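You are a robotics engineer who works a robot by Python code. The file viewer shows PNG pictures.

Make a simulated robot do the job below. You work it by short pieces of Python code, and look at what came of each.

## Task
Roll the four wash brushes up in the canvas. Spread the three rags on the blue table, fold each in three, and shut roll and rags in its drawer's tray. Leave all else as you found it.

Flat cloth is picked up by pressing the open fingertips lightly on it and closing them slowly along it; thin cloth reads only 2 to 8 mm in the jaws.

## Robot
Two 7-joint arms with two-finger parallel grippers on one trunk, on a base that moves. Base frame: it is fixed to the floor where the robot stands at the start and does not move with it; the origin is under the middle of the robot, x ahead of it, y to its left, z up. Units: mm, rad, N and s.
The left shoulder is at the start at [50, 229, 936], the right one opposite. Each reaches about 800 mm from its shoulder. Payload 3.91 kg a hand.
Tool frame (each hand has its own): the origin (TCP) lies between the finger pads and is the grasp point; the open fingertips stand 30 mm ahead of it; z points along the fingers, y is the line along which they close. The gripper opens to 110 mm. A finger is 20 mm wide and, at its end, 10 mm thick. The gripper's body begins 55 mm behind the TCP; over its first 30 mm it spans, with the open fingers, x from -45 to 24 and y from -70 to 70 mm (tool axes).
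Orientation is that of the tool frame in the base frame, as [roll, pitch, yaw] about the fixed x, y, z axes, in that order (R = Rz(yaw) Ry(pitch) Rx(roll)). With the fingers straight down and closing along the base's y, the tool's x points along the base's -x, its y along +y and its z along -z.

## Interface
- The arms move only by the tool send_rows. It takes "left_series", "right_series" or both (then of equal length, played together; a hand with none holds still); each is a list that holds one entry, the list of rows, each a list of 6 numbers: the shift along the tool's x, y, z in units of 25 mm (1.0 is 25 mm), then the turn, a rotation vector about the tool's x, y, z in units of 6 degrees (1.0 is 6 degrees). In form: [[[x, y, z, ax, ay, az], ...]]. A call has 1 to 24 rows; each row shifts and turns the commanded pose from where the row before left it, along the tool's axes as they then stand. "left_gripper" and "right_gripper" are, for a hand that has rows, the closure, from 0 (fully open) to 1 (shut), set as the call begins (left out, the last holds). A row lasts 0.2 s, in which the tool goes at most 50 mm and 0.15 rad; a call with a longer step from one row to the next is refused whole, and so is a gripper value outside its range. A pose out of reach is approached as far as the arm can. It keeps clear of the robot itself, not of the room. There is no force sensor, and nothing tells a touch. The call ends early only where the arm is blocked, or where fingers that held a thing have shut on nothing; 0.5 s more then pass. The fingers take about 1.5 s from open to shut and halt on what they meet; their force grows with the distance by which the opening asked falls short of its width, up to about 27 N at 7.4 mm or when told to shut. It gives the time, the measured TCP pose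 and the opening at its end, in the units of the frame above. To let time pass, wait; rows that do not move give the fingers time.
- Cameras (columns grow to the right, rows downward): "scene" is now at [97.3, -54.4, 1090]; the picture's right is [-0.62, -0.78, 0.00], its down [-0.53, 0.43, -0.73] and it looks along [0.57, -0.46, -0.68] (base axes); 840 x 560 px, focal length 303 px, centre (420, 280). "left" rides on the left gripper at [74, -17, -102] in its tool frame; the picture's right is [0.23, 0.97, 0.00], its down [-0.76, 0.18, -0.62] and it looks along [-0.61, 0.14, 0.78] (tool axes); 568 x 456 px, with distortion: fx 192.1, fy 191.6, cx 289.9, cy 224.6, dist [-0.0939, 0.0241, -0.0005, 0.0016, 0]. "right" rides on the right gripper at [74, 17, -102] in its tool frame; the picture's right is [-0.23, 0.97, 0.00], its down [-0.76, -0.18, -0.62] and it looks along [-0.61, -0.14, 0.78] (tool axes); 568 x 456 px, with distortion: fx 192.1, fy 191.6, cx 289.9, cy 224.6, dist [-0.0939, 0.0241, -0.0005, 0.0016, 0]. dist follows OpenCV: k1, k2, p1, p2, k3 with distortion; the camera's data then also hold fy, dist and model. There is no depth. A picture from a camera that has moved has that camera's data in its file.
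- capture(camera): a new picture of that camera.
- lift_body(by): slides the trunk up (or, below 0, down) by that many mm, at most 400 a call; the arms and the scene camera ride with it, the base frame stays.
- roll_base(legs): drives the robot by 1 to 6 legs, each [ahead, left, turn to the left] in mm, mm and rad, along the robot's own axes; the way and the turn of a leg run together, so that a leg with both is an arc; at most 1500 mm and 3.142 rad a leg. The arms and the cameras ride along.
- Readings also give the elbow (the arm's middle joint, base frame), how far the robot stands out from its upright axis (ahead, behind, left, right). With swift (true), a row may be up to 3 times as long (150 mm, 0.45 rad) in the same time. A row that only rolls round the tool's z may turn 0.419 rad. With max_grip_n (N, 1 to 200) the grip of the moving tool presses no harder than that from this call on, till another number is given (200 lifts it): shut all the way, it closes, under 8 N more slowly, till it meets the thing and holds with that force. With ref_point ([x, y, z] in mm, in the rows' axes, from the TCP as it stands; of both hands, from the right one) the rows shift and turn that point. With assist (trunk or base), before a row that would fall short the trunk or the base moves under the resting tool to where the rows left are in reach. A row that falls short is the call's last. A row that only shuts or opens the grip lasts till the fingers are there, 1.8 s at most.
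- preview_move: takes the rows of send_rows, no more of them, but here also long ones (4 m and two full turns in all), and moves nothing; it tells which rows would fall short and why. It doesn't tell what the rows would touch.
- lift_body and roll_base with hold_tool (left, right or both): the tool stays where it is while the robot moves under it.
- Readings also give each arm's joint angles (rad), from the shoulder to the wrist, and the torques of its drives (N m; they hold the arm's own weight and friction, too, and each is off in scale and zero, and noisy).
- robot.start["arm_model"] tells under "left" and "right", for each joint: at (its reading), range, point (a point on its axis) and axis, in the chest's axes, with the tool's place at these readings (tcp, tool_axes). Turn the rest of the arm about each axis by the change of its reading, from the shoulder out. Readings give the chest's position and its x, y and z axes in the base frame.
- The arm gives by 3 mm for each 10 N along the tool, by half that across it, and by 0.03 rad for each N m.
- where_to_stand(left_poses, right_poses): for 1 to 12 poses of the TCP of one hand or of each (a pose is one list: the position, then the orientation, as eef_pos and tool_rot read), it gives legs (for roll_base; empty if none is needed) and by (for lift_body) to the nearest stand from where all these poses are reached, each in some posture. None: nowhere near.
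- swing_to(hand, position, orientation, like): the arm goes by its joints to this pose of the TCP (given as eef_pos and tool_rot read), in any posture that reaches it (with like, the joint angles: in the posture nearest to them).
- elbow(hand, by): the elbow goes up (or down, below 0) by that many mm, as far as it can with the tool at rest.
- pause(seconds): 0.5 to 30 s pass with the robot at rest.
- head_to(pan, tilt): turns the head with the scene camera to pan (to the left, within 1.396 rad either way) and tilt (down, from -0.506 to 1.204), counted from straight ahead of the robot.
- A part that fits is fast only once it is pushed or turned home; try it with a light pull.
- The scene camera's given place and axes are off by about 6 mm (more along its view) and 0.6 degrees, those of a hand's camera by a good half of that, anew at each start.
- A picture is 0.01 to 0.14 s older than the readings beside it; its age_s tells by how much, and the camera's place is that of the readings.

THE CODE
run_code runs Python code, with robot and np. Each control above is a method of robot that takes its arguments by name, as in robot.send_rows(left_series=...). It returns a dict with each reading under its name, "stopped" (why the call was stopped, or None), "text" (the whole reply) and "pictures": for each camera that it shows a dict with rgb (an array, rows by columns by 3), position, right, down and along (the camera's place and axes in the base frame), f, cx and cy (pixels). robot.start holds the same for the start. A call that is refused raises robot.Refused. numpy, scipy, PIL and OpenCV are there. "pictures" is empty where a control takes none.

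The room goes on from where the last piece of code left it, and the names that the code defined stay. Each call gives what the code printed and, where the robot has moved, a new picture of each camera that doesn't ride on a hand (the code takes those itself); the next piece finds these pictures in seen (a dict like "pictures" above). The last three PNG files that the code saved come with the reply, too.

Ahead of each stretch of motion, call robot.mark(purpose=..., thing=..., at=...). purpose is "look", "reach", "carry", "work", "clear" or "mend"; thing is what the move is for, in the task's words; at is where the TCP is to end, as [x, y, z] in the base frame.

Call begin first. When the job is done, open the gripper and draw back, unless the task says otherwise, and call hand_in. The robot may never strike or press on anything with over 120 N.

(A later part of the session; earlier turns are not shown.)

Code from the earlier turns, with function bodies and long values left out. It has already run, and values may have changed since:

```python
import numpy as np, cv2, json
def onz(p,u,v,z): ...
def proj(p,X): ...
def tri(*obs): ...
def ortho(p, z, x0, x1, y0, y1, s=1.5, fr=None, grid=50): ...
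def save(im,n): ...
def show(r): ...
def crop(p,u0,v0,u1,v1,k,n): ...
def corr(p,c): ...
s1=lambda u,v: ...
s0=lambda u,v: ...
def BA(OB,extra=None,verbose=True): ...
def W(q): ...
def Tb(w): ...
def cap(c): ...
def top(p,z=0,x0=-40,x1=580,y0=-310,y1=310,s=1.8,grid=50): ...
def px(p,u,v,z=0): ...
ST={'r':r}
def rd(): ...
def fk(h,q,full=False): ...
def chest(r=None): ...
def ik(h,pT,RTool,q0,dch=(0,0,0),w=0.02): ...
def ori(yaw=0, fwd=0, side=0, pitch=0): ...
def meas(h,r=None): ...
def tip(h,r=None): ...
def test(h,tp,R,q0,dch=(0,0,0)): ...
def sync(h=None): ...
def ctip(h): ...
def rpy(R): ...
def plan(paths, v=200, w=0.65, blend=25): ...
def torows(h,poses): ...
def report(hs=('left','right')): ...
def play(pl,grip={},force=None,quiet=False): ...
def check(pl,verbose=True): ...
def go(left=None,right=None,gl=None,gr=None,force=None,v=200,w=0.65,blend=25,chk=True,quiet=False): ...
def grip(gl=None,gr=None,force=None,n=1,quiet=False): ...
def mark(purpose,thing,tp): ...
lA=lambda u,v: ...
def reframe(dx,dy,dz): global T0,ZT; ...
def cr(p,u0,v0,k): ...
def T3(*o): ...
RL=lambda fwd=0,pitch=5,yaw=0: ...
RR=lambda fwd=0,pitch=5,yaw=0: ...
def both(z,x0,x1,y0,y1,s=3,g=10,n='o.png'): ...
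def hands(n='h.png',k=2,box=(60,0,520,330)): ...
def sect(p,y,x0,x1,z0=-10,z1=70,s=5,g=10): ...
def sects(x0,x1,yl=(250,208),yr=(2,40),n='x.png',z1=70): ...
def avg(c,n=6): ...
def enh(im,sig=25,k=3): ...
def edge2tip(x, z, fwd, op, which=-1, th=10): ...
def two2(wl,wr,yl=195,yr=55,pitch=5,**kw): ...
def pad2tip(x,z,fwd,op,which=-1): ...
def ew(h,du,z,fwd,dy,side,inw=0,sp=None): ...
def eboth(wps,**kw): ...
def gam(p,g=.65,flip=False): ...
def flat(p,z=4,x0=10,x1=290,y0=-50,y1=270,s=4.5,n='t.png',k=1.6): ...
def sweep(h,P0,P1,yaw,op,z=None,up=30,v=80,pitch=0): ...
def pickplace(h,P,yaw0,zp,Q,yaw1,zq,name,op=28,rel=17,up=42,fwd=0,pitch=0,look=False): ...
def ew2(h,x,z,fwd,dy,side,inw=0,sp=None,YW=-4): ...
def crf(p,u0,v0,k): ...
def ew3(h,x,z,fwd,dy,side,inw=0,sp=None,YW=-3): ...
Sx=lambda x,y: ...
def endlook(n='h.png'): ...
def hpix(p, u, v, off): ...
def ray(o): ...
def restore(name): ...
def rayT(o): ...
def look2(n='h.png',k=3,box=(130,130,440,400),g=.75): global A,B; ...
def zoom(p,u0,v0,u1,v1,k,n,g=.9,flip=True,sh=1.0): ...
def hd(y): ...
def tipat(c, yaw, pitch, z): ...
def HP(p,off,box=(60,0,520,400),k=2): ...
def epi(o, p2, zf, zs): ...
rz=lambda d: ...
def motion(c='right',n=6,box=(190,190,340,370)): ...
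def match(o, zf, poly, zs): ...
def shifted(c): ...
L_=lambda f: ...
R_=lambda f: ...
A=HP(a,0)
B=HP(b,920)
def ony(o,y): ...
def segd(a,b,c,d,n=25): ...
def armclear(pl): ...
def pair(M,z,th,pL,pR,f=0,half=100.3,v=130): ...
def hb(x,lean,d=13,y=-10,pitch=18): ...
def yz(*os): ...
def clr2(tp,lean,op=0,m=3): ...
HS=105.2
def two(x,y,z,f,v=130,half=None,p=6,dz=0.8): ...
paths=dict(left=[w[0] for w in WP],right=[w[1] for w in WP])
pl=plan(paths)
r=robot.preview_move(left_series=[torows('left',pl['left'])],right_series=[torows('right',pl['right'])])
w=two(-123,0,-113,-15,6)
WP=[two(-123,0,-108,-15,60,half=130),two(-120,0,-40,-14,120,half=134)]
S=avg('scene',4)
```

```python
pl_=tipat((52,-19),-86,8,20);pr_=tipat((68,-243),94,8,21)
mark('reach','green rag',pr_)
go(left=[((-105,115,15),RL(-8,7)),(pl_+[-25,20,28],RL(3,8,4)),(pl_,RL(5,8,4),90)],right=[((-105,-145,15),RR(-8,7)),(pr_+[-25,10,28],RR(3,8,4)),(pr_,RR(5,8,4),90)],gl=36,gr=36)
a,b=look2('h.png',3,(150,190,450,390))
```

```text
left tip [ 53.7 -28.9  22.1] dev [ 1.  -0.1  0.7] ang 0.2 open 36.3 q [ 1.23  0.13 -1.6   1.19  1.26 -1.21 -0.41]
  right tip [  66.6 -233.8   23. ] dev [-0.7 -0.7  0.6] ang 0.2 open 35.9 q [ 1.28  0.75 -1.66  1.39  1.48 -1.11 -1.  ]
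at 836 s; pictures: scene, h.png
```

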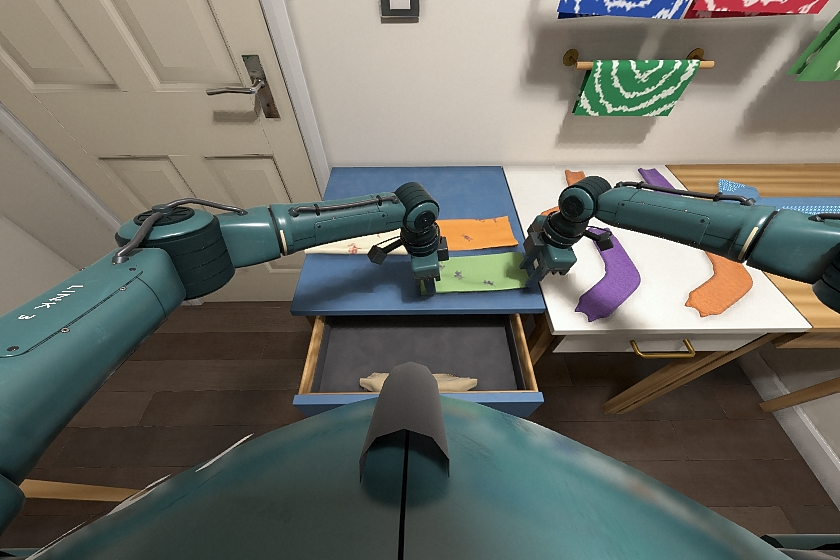

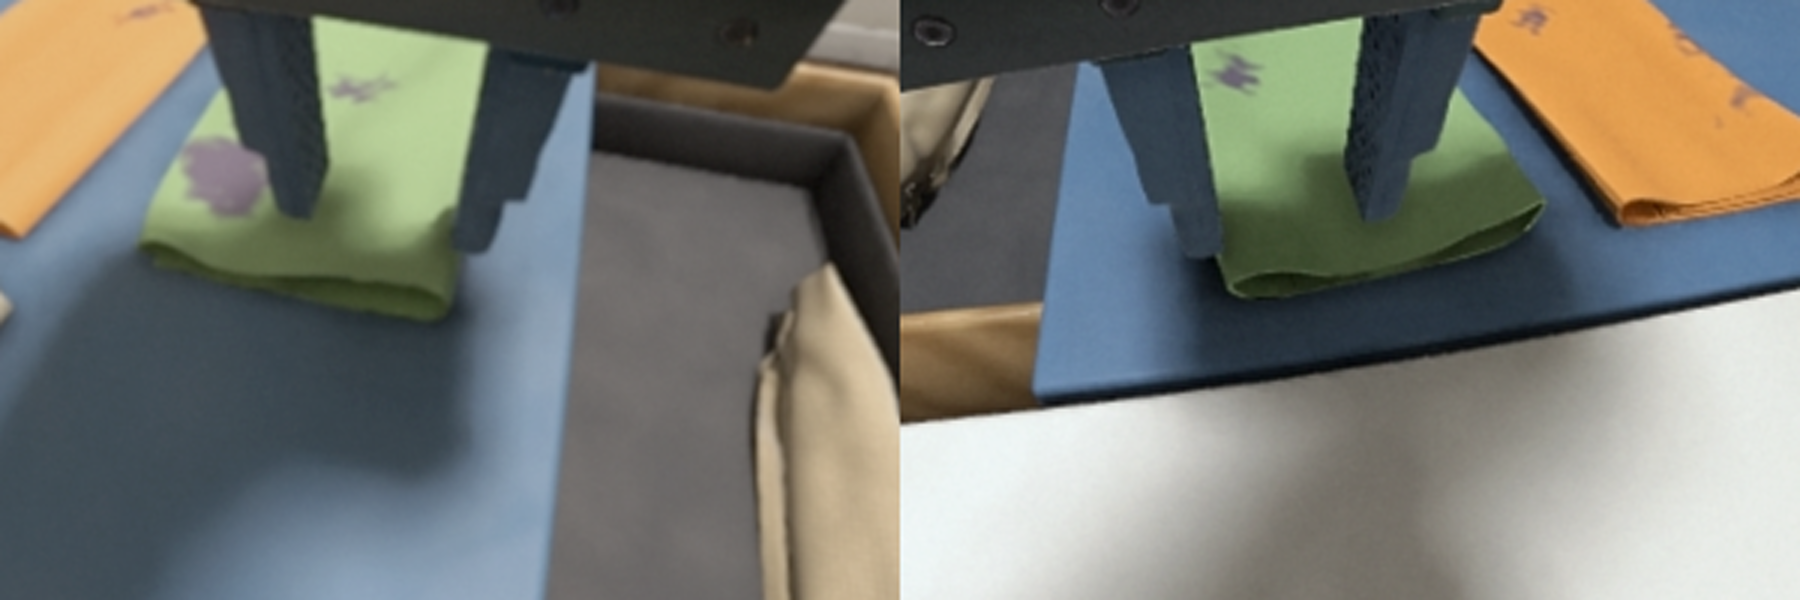

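```python
print('L',px(*A(452,300),8).round(1),px(*A(460,250),8).round(1),px(*A(485,50),8).round(1))
print('R',px(*B(1226,282),7).round(1),px(*B(1217,255),7).round(1),px(*B(1194,50),8).round(1))
a=avg('left',8);b=avg('right',8)
ZA=zoom(a,190,250,320,310,10,'za.png',.55,True,1)
ZB=zoom(b,245,240,375,300,10,'zb.png',.55,True,1)
```

```text
L [ 31.5 -12.2   8. ] [ 32.7 -28.1   8. ] [  42.  -124.6    8. ]
R [  50.5 -245.3    7. ] [  48.9 -236.4    7. ] [  47.5 -141.3    8. ]
at 836 s; pictures: za.png, zb.png
```

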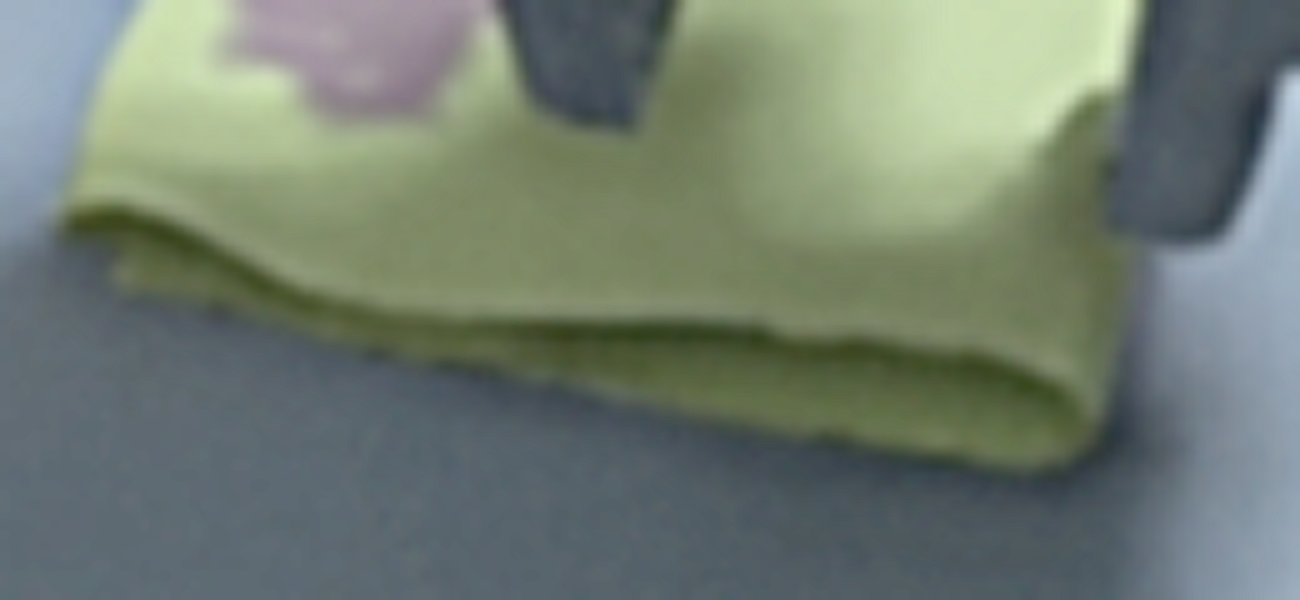

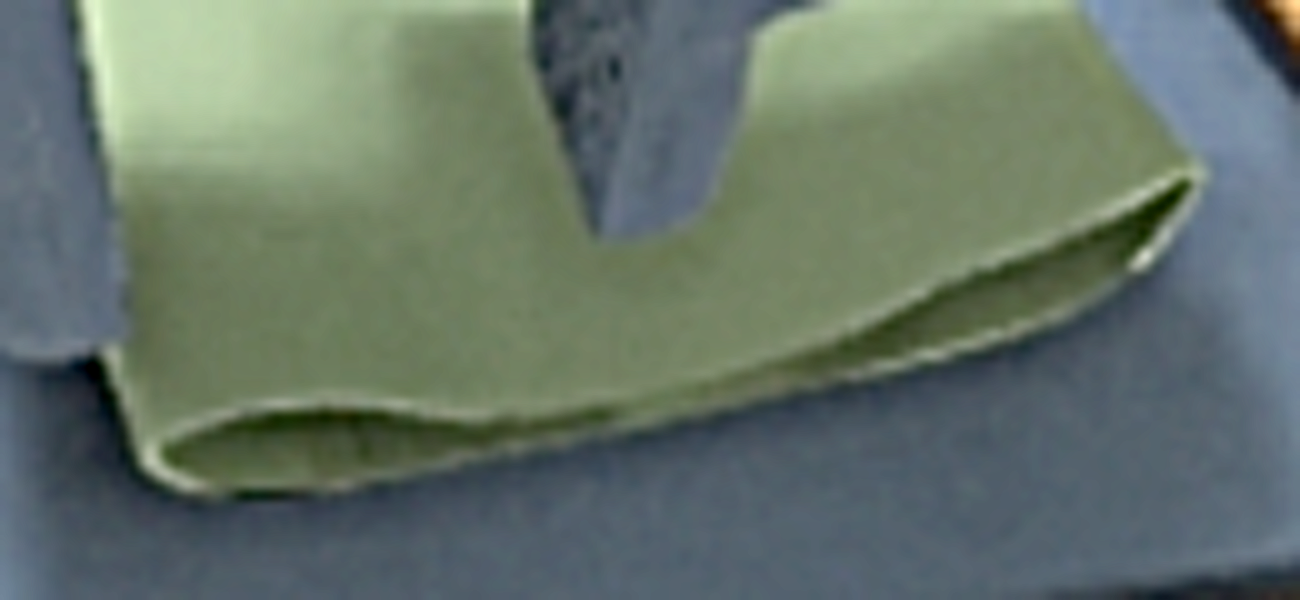

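```python
pl_=tipat((48.5,-25),-86,8,-0.6);pr_=tipat((66,-241),94,8,0.2)
go(left=[(pl_+[0,0,14],None,60),(pl_,None,40)],right=[(pr_+[0,0,14],None,60),(pr_,None,40)],gl=40,gr=40,blend=4)
go(left=[(pl_+[9,0.6,-0.3],RL(3,8,4),16)],right=[(pr_+[9,0.6,-0.3],RR(3,8,4),16)],gl=0,gr=0,force=20)
grip(0,0,20)
a,b=look2('h.png',4,(190,220,400,360),.6)
S=avg('scene',3);ZS=zoom(S,400,235,560,315,9,'zs.png',.8,False,1.0)
```

```text
left tip [ 50.3 -35.3   3. ] dev [ 1.1 -0.4  2.2] ang 0.1 open 40.3 q [ 1.2   0.11 -1.61  1.14  1.24 -1.18 -0.41]
  right tip [  63.8 -232.     4.4] dev [-1.5 -0.8  2.8] ang 0.2 open 40.0 q [ 1.25  0.73 -1.67  1.36  1.46 -1.08 -1.  ]
  left tip [ 59.3 -34.9   4.2] dev [ 1.2 -0.6  3.7] ang 0.6 open 3.3 q [ 1.19  0.08 -1.59  1.07  1.28 -1.19 -0.48]
  right tip [  72.8 -230.4    4.5] dev [-1.5  0.1  3.2] ang 0.1 open 3.0 q [ 1.25  0.69 -1.65  1.28  1.5  -1.11 -1.06]
  left tip [ 59.3 -34.9   4.2] dev [ 1.1 -0.7  3.7] ang 0.6 open 3.3 q [ 1.19  0.08 -1.59  1.07  1.28 -1.19 -0.48]
  right tip [  72.8 -230.4    4.5] dev [-1.5  0.1  3.2] ang 0.1 open 3.0 q [ 1.25  0.69 -1.65  1.28  1.5  -1.11 -1.06]
at 840 s; pictures: scene, h.png, zs.png
```

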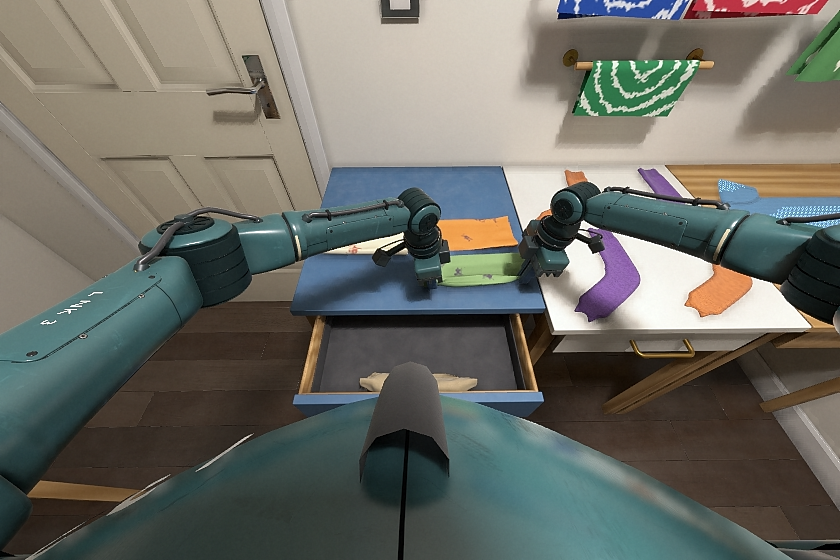

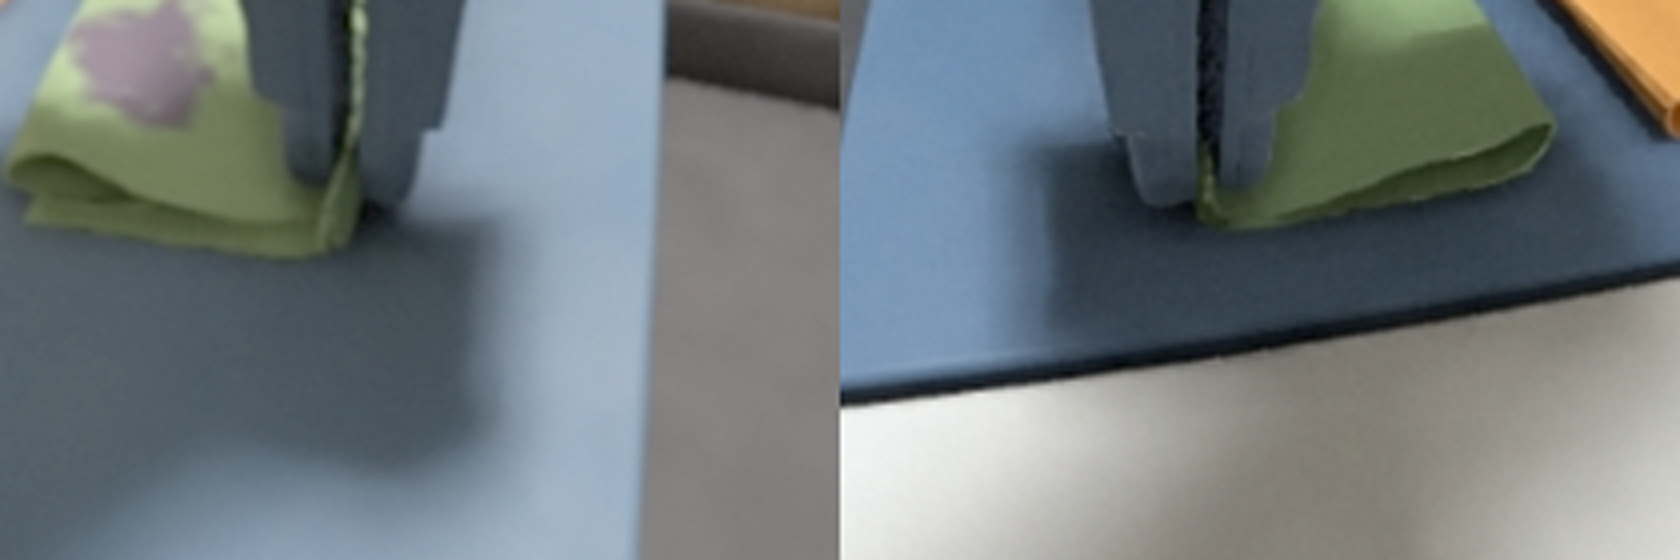

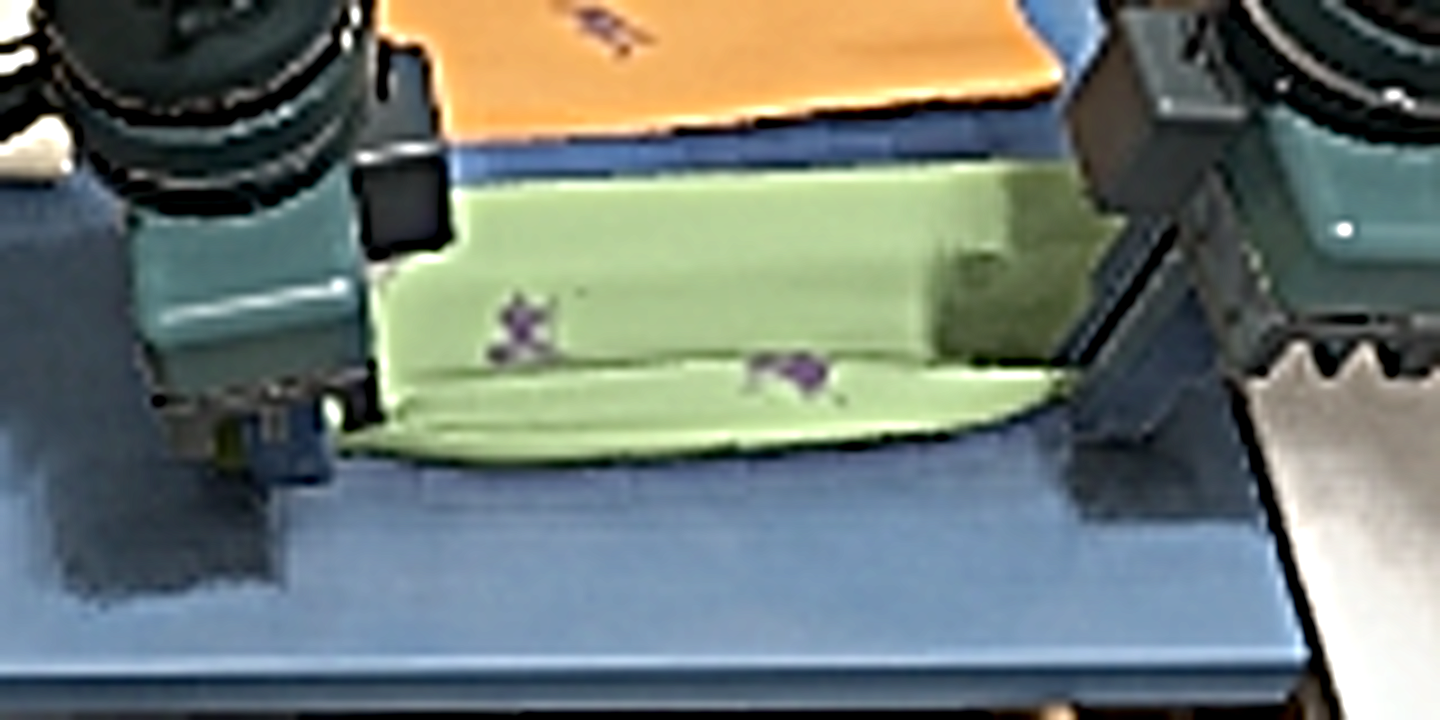

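```python
l0=ctip('left');r0=ctip('right');HP_=np.linalg.norm((l0-r0)[:2])/2;print(HP_)
def pk(x,y,z,f,v=130,yaw=0,p=8,half=None):
    h=half or HP_;d=hd(90+yaw)*h;c=np.array([x,y,z],float)
    return (c+d,RL(f,p,yaw),v),(c-d+[0,0,.8],RR(f,p,yaw),v)
WP=[pk(48,-130,45,8,100,4),pk(15,-112,88,12,120,3),pk(-35,-15,80,15),pk(-42,0,15,18,110),pk(-30,0,-38,33,90)]
paths=dict(left=[w[0] for w in WP],right=[w[1] for w in WP])
pl=plan(paths);check(pl)
print(np.array([clr2(p+R[:,2]*30,np.degrees(np.arctan2(R[0,2],-R[2,2]))) for p,R in pl['left'][4:]]).min(0))
for w in ((-25,-52,35),(-42,-63,28),(-60,-82,17),(-72,-100,9)): print(w,clr2(w[:2],w[2]),clr2(w[:2],w[2],16))
mark('carry','green rag',(-72,-98,-100))
go(**paths)
S=avg('scene',2)
ZS=zoom(S,280,270,560,430,6,'zs.png',.6,False,.8)
a,b=look2('h.png',3,(130,190,430,420),.55)
```

```text
98.45185838890933
check left rows 15 worst 0.0 qend [ 0.97  0.65 -1.8   1.91  0.26 -1.07  0.1 ] q4min 1.18
check right rows 15 worst 0.0 qend [ 0.97  0.66 -1.79  1.91  0.26 -1.06  0.08] q4min 1.38
[23. 42. 54. 71.]
(-25, -52, 35) [22. 35. 41. 56.] [16. 35. 41. 56.]
(-42, -63, 28) [39. 26. 35. 54.] [31. 26. 35. 54.]
(-60, -82, 17) [24. 19. 32. 52.] [24. 19. 32. 52.]
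(-72, -100, 9) [16. 15. 25. 46.] [16. 15. 25. 46.]
  left tip [-29.2  97.8 -37.7] dev [ 0.8 -0.6  0.3] ang 0.3 open 3.3 q [ 1.    0.64 -1.82  1.91  0.27 -1.07  0.12]
  right tip [-30.7 -98.9 -37. ] dev [-0.7 -0.5  0.2] ang 0.2 open 3.0 q [ 1.    0.66 -1.83  1.92  0.26 -1.06  0.12]
at 845 s; pictures: scene, zs.png, h.png
```

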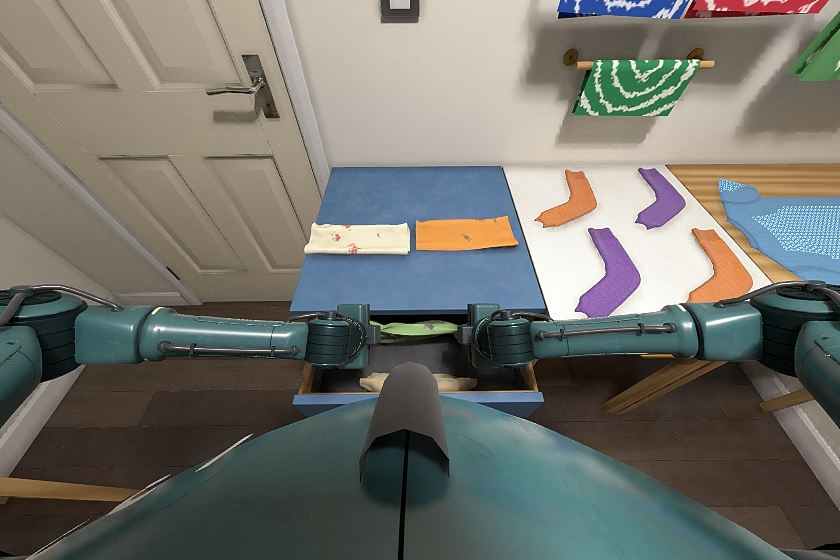

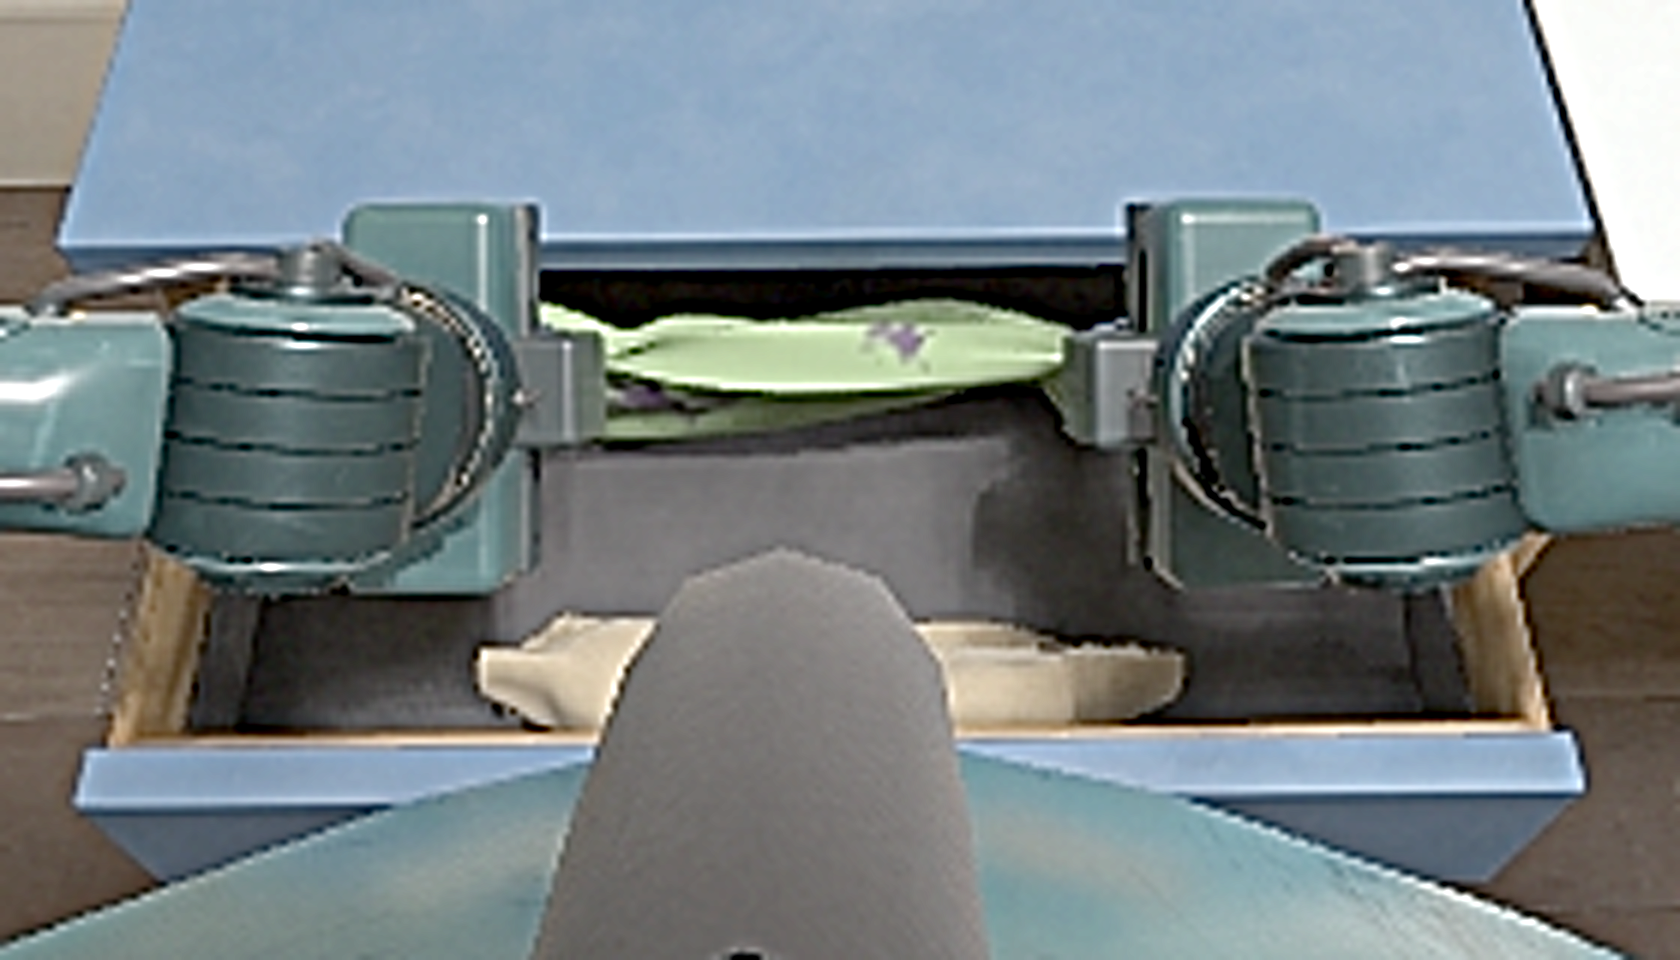

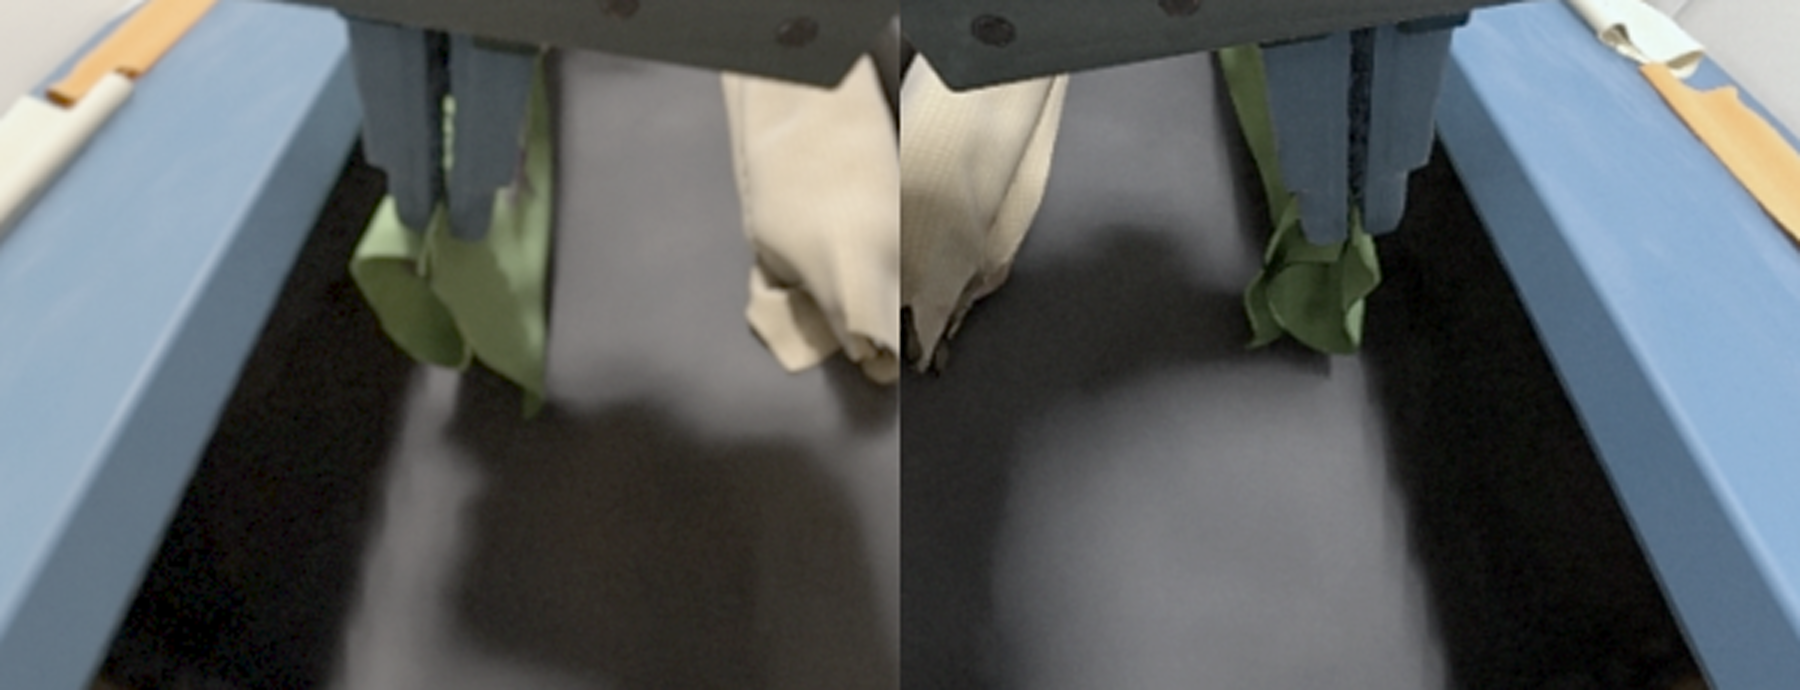

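```python
for n,o,ys in (('L bottom corner',A(535,412),(115,125)),('L bottom2',A(547,380),(110,120)),('L loop end',A(465,365),(115,125)),('L loop out',A(353,265),(115,125)),('R bottom',B(1250,345),(-112,-122)),('R bottom2',B(1247,297),(-105,-115)),('R loop',B(1355,350),(-112,-122))):
    print(n,[ony(o,y) for y in ys])
print('mid edge',T3(A(553,60),B(1218,60)))
print('scene edge',[ (px(*ZS(u,v),z)).round() for u,v,z in [(650,440,-105),(800,425,-105),(950,395,-105),(1090,440,-105)]])
```

```text
L bottom corner [array([ -14.,  115., -134.]), array([ -26.,  125., -110.])]
L bottom2 [array([ -25.,  110., -120.]), array([-35., 120., -99.])]
L loop end [array([ -6., 115., -97.]), array([-19., 125., -78.])]
L loop out [array([ -2., 115., -38.]), array([-16., 125., -26.])]
R bottom [array([ -35., -112.,  -87.]), array([ -45., -122.,  -70.])]
R bottom2 [array([ -42., -105.,  -74.]), array([ -50., -115.,  -59.])]
R loop [array([   2., -112.,  -87.]), array([ -12., -122.,  -69.])]
mid edge (array([-41.3,   1.4, -67.3]), [2.8, 2.8])
scene edge [array([ -27.,   70., -105.]), array([ -21.,   12., -105.]), array([  -9.,  -47., -105.]), array([ -29., -101., -105.])]
at 845 s; pictures: none, as the robot has not moved
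```

```python
WP=[pk(-19,0,-46,38,50),pk(-41,0,-60,30,70),pk(-66,0,-80,16,70),pk(-83,0,-98,5,60)]
paths=dict(left=[w[0] for w in WP],right=[w[1] for w in WP])
pl=plan(paths,blend=6)
print(np.array([clr2(p+R[:,2]*30,np.degrees(np.arctan2(R[0,2],-R[2,2]))) for p,R in pl['left']]).min(0))
go(**paths,blend=6)
S=avg('scene',3)
ZS=zoom(S,280,270,560,430,6,'zs.png',.6,False,.8)
a,b=look2('h.png',3,(130,190,430,420),.5)
```

```text
[19. 11. 33. 52.]
  left tip [-83.1  98.5 -97.5] dev [-0.1  0.1  0.5] ang 0.2 open 3.3 q [ 1.03  0.56 -1.86  1.69  0.92 -0.95 -0.2 ]
  right tip [-83.2 -98.6 -97.2] dev [-0.2 -0.1 -0. ] ang 0.4 open 3.0 q [ 1.05  0.57 -1.87  1.69  0.93 -0.94 -0.21]
at 847 s; pictures: scene, zs.png, h.png
```

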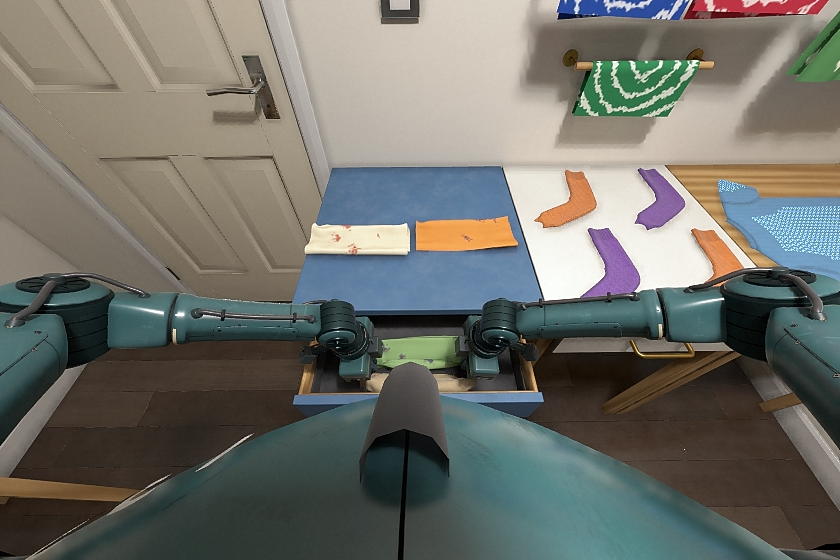

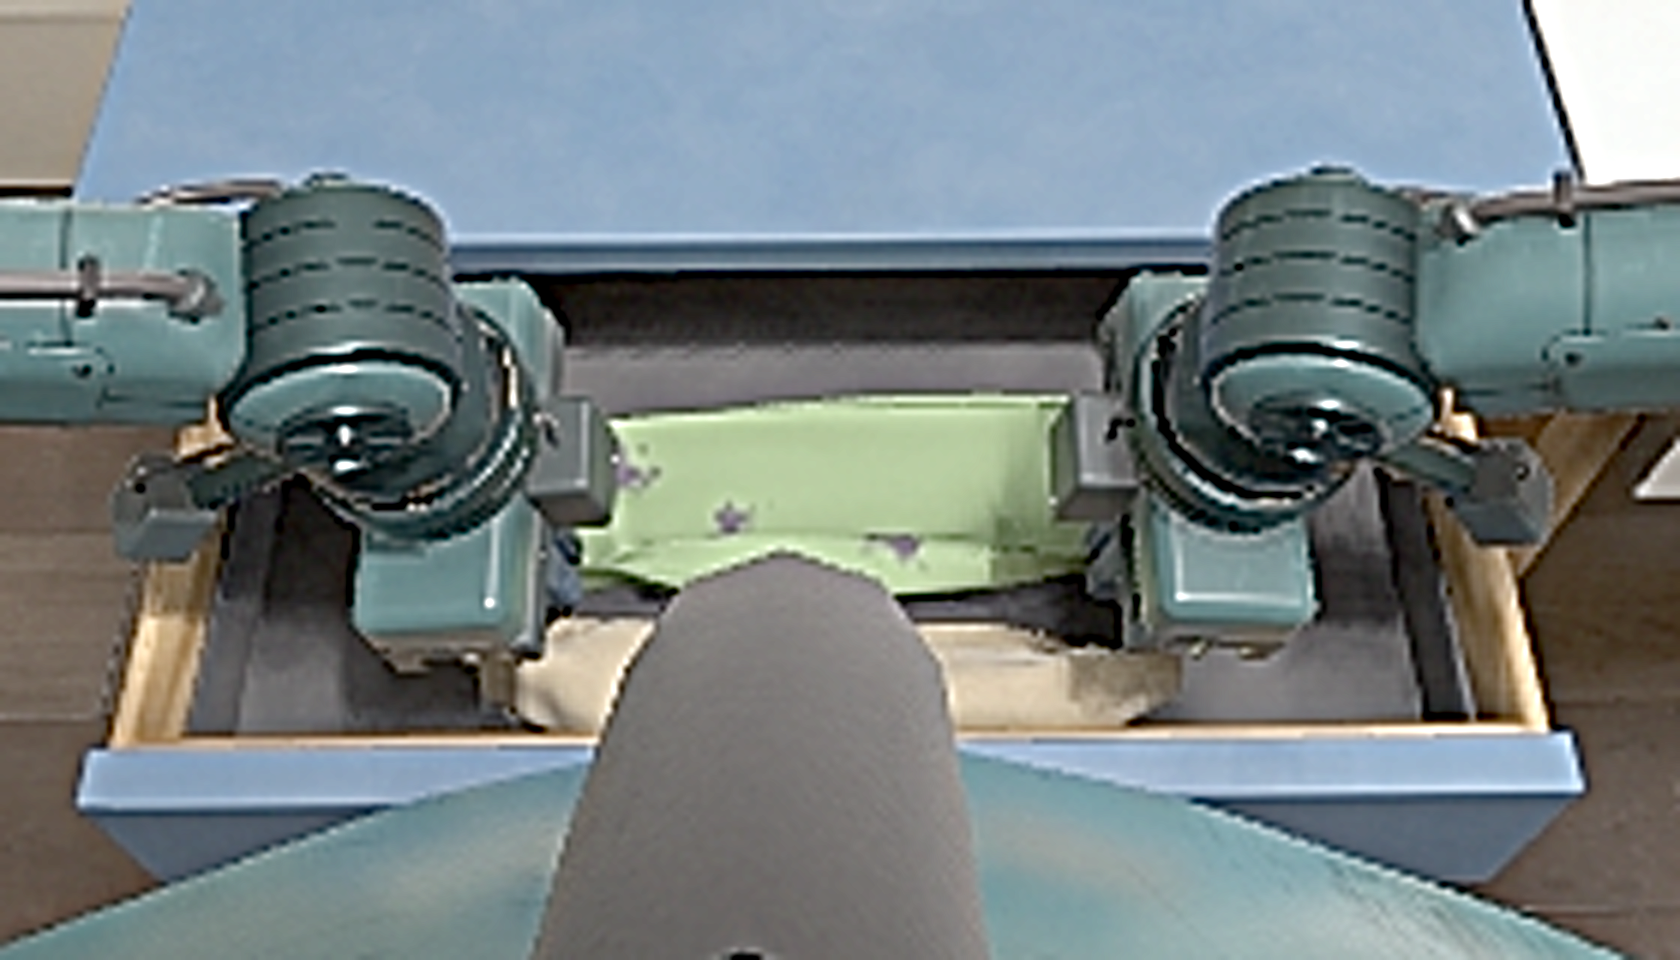

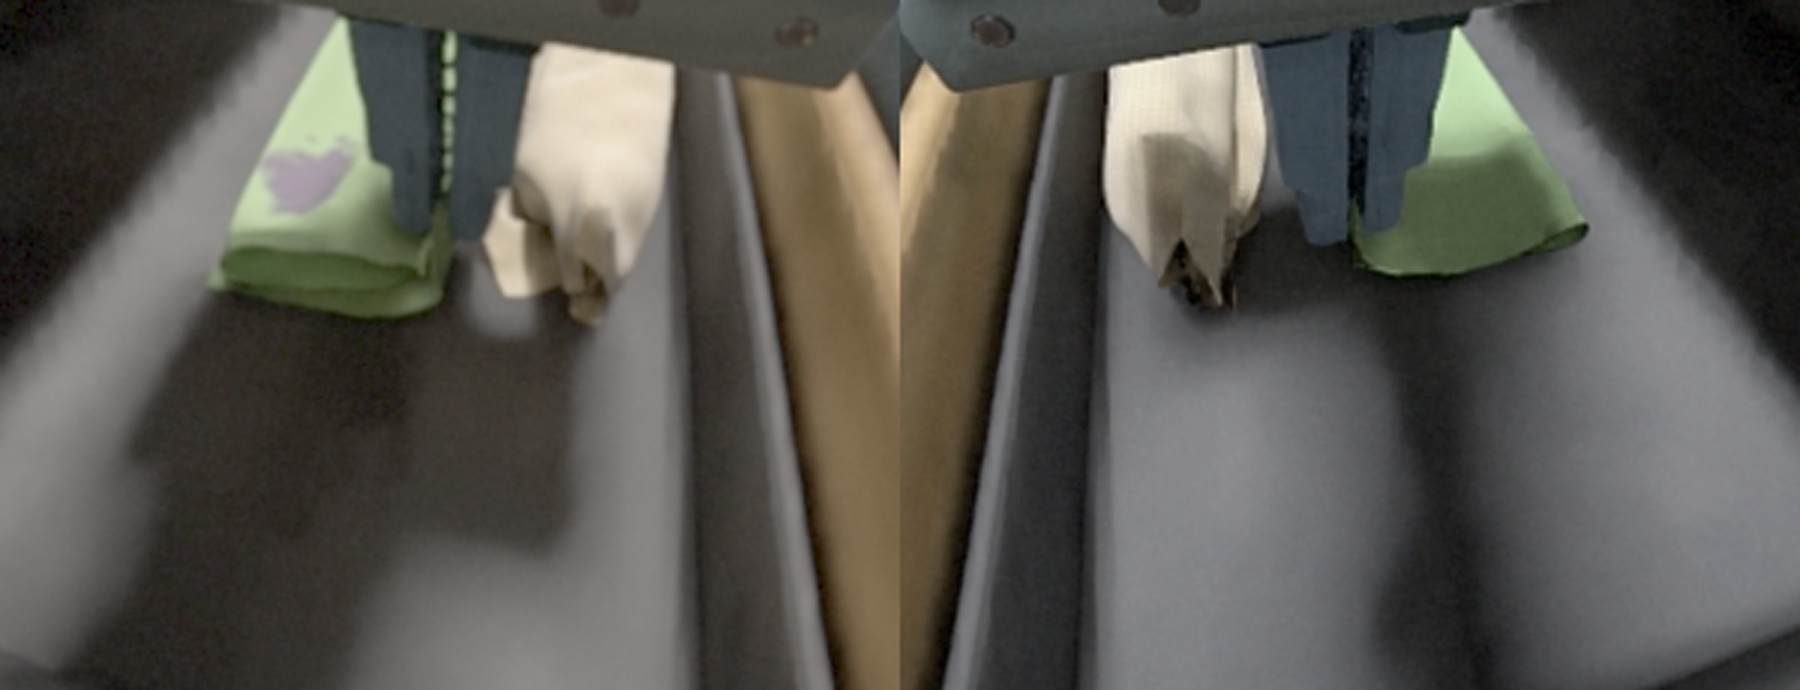

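```python
w=pk(-70,0,-103,9,30);print(clr2((-70,-103),9))
go(left=[w[0]],right=[w[1]],quiet=True)
mark('clear','green rag',(-85,-98,-20))
grip(16,16,quiet=True)
WP=[pk(-76,0,-84,9,60),pk(-86,0,-62,7,80),pk(-86,0,5,3,140,half=HP_+15)]
go(left=[w[0] for w in WP],right=[w[1] for w in WP],blend=8)
S=avg('scene',3)
ZS=zoom(S,280,270,560,430,6,'zs.png',.6,False,.8)
a,b=look2('h.png',3,(130,150,430,380),.5)
```

```text
[14. 16. 23. 43.]
  left tip [-85.4 113.    5.7] dev [ 0.6 -0.5  0.7] ang 0.2 open 16.3 q [ 1.23  0.71 -1.79  1.96  1.12 -1.12 -0.22]
  right tip [ -86.9 -114.3    6.3] dev [-0.9 -0.9  0.5] ang 0.4 open 15.9 q [ 1.24  0.72 -1.81  1.96  1.12 -1.11 -0.22]
at 851 s; pictures: scene, zs.png, h.png
```

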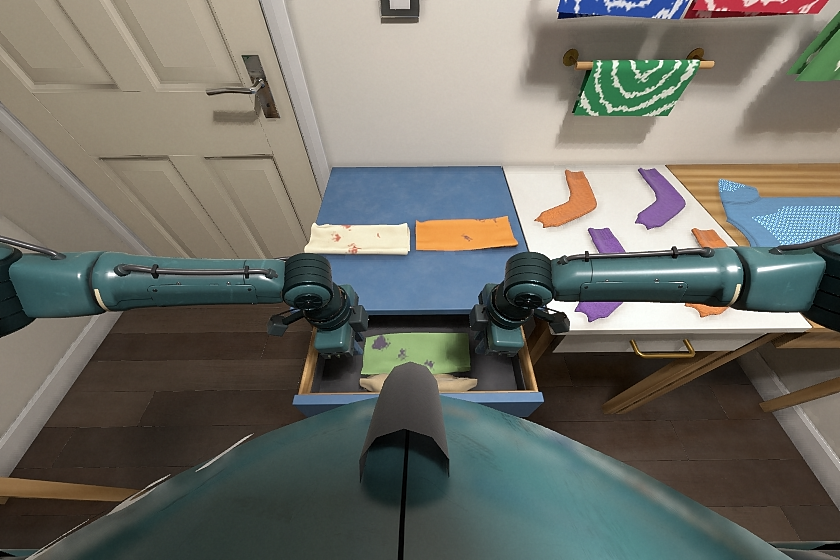

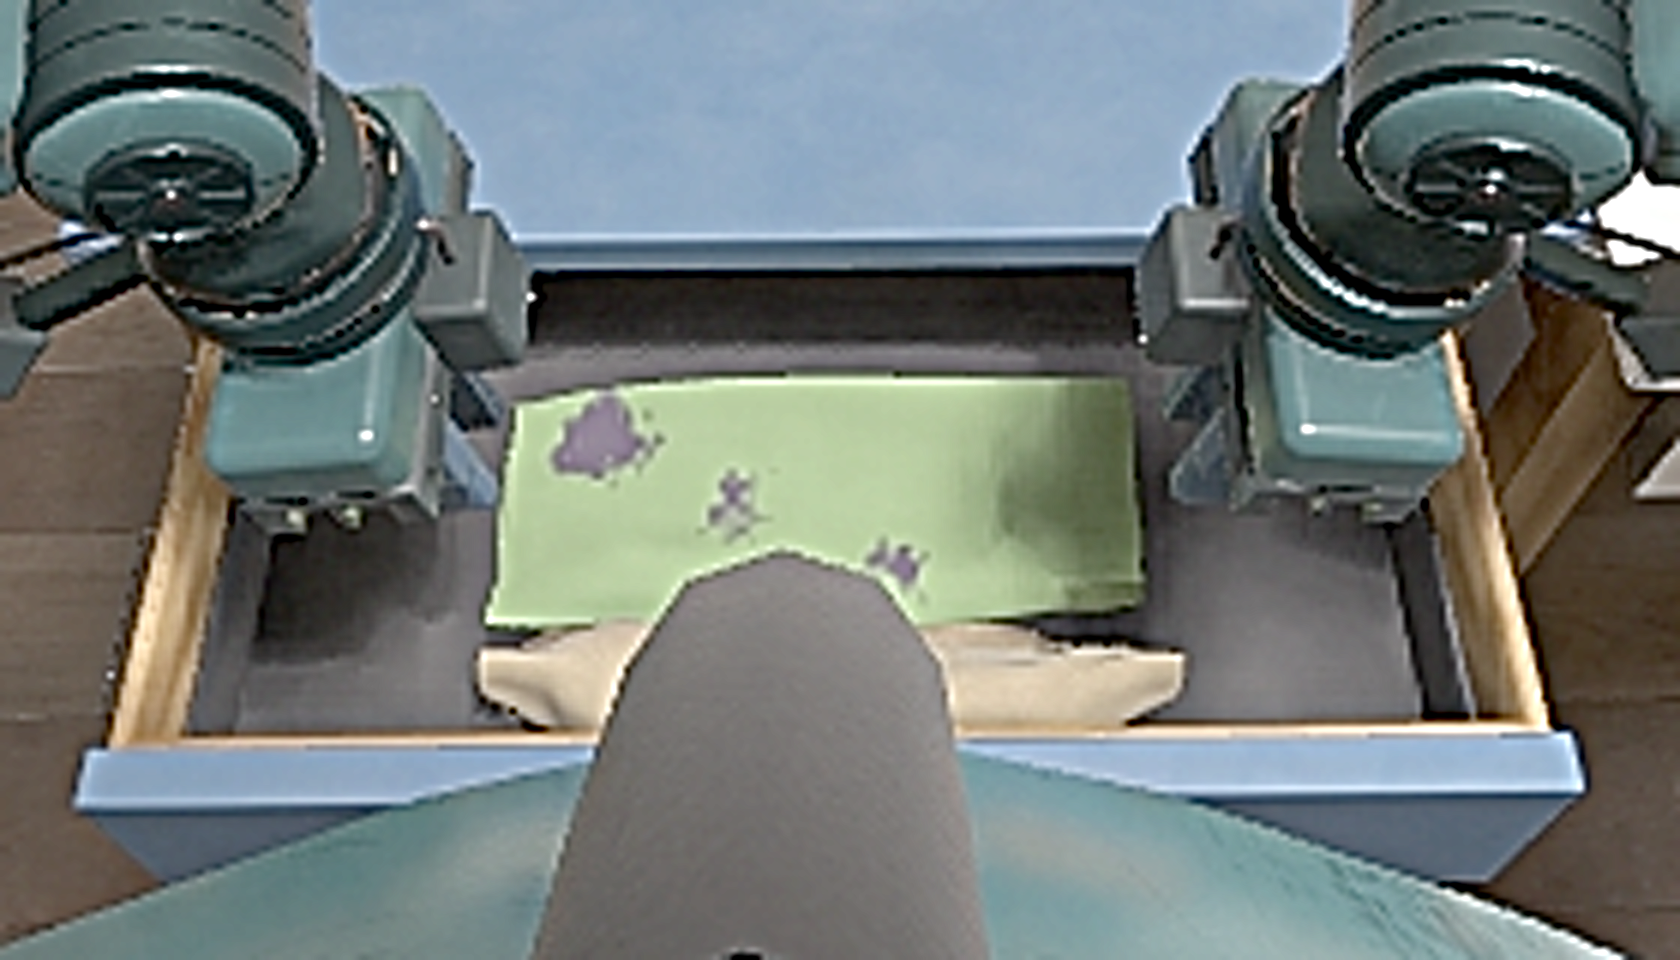

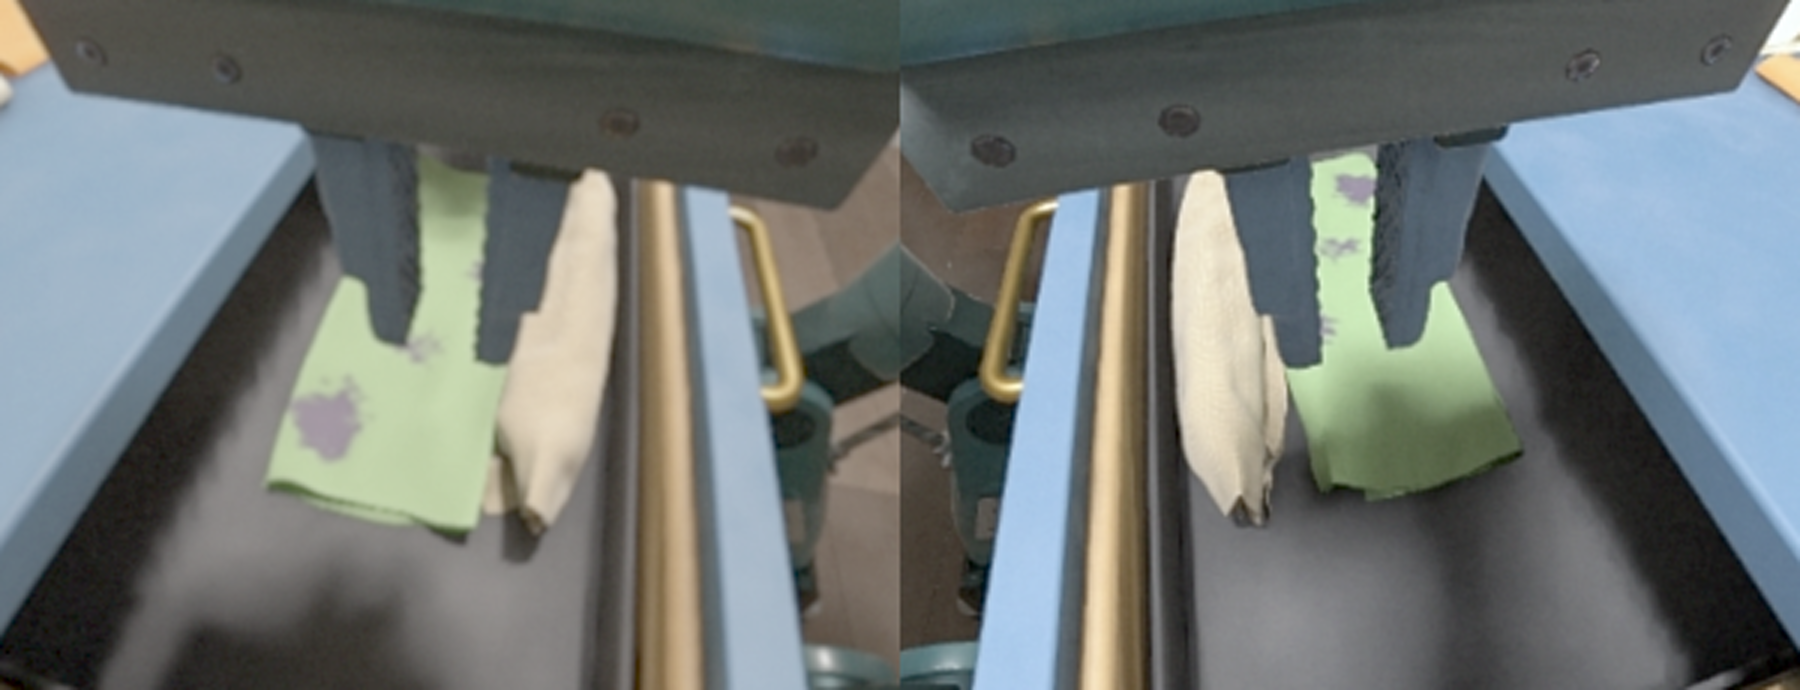

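```python
pl_=tipat((185,-15),-88,8,22);pr_=tipat((195,-230),92,8,24)
mark('reach','orange rag',pr_)
go(left=[((-40,70,62),RL(4,8))],right=[((-40,-150,62),RR(4,8))],gl=40,gr=40,quiet=True)
r=robot.roll_base(legs=[[77,0,0]]);ST['r']=r;sync();print(r['stopped'],Tb(chest()[0]),r['robot x, y, heading'])
go(left=[(pl_+[-25,10,28],RL(5,8,2)),(pl_,None,90)],right=[(pr_+[-25,10,28],RR(5,8,2)),(pr_,None,90)])
a,b=look2('h.png',3,(150,190,450,390))
```

```text
None [-385.34    2.83  407.6 ] [105.2, -217.3, -0.329]
  left tip [185.  -24.6  23.8] dev [-0.4  0.3  0.4] ang 0.2 open 40.3 q [ 1.26  0.02 -1.6   0.84  1.38 -1.18 -0.69]
  right tip [ 193.6 -220.    26.2] dev [-1.   0.1  0.8] ang 0.2 open 40.0 q [ 1.3   0.58 -1.65  1.11  1.56 -1.13 -1.1 ]
at 855 s; pictures: scene, h.png
```

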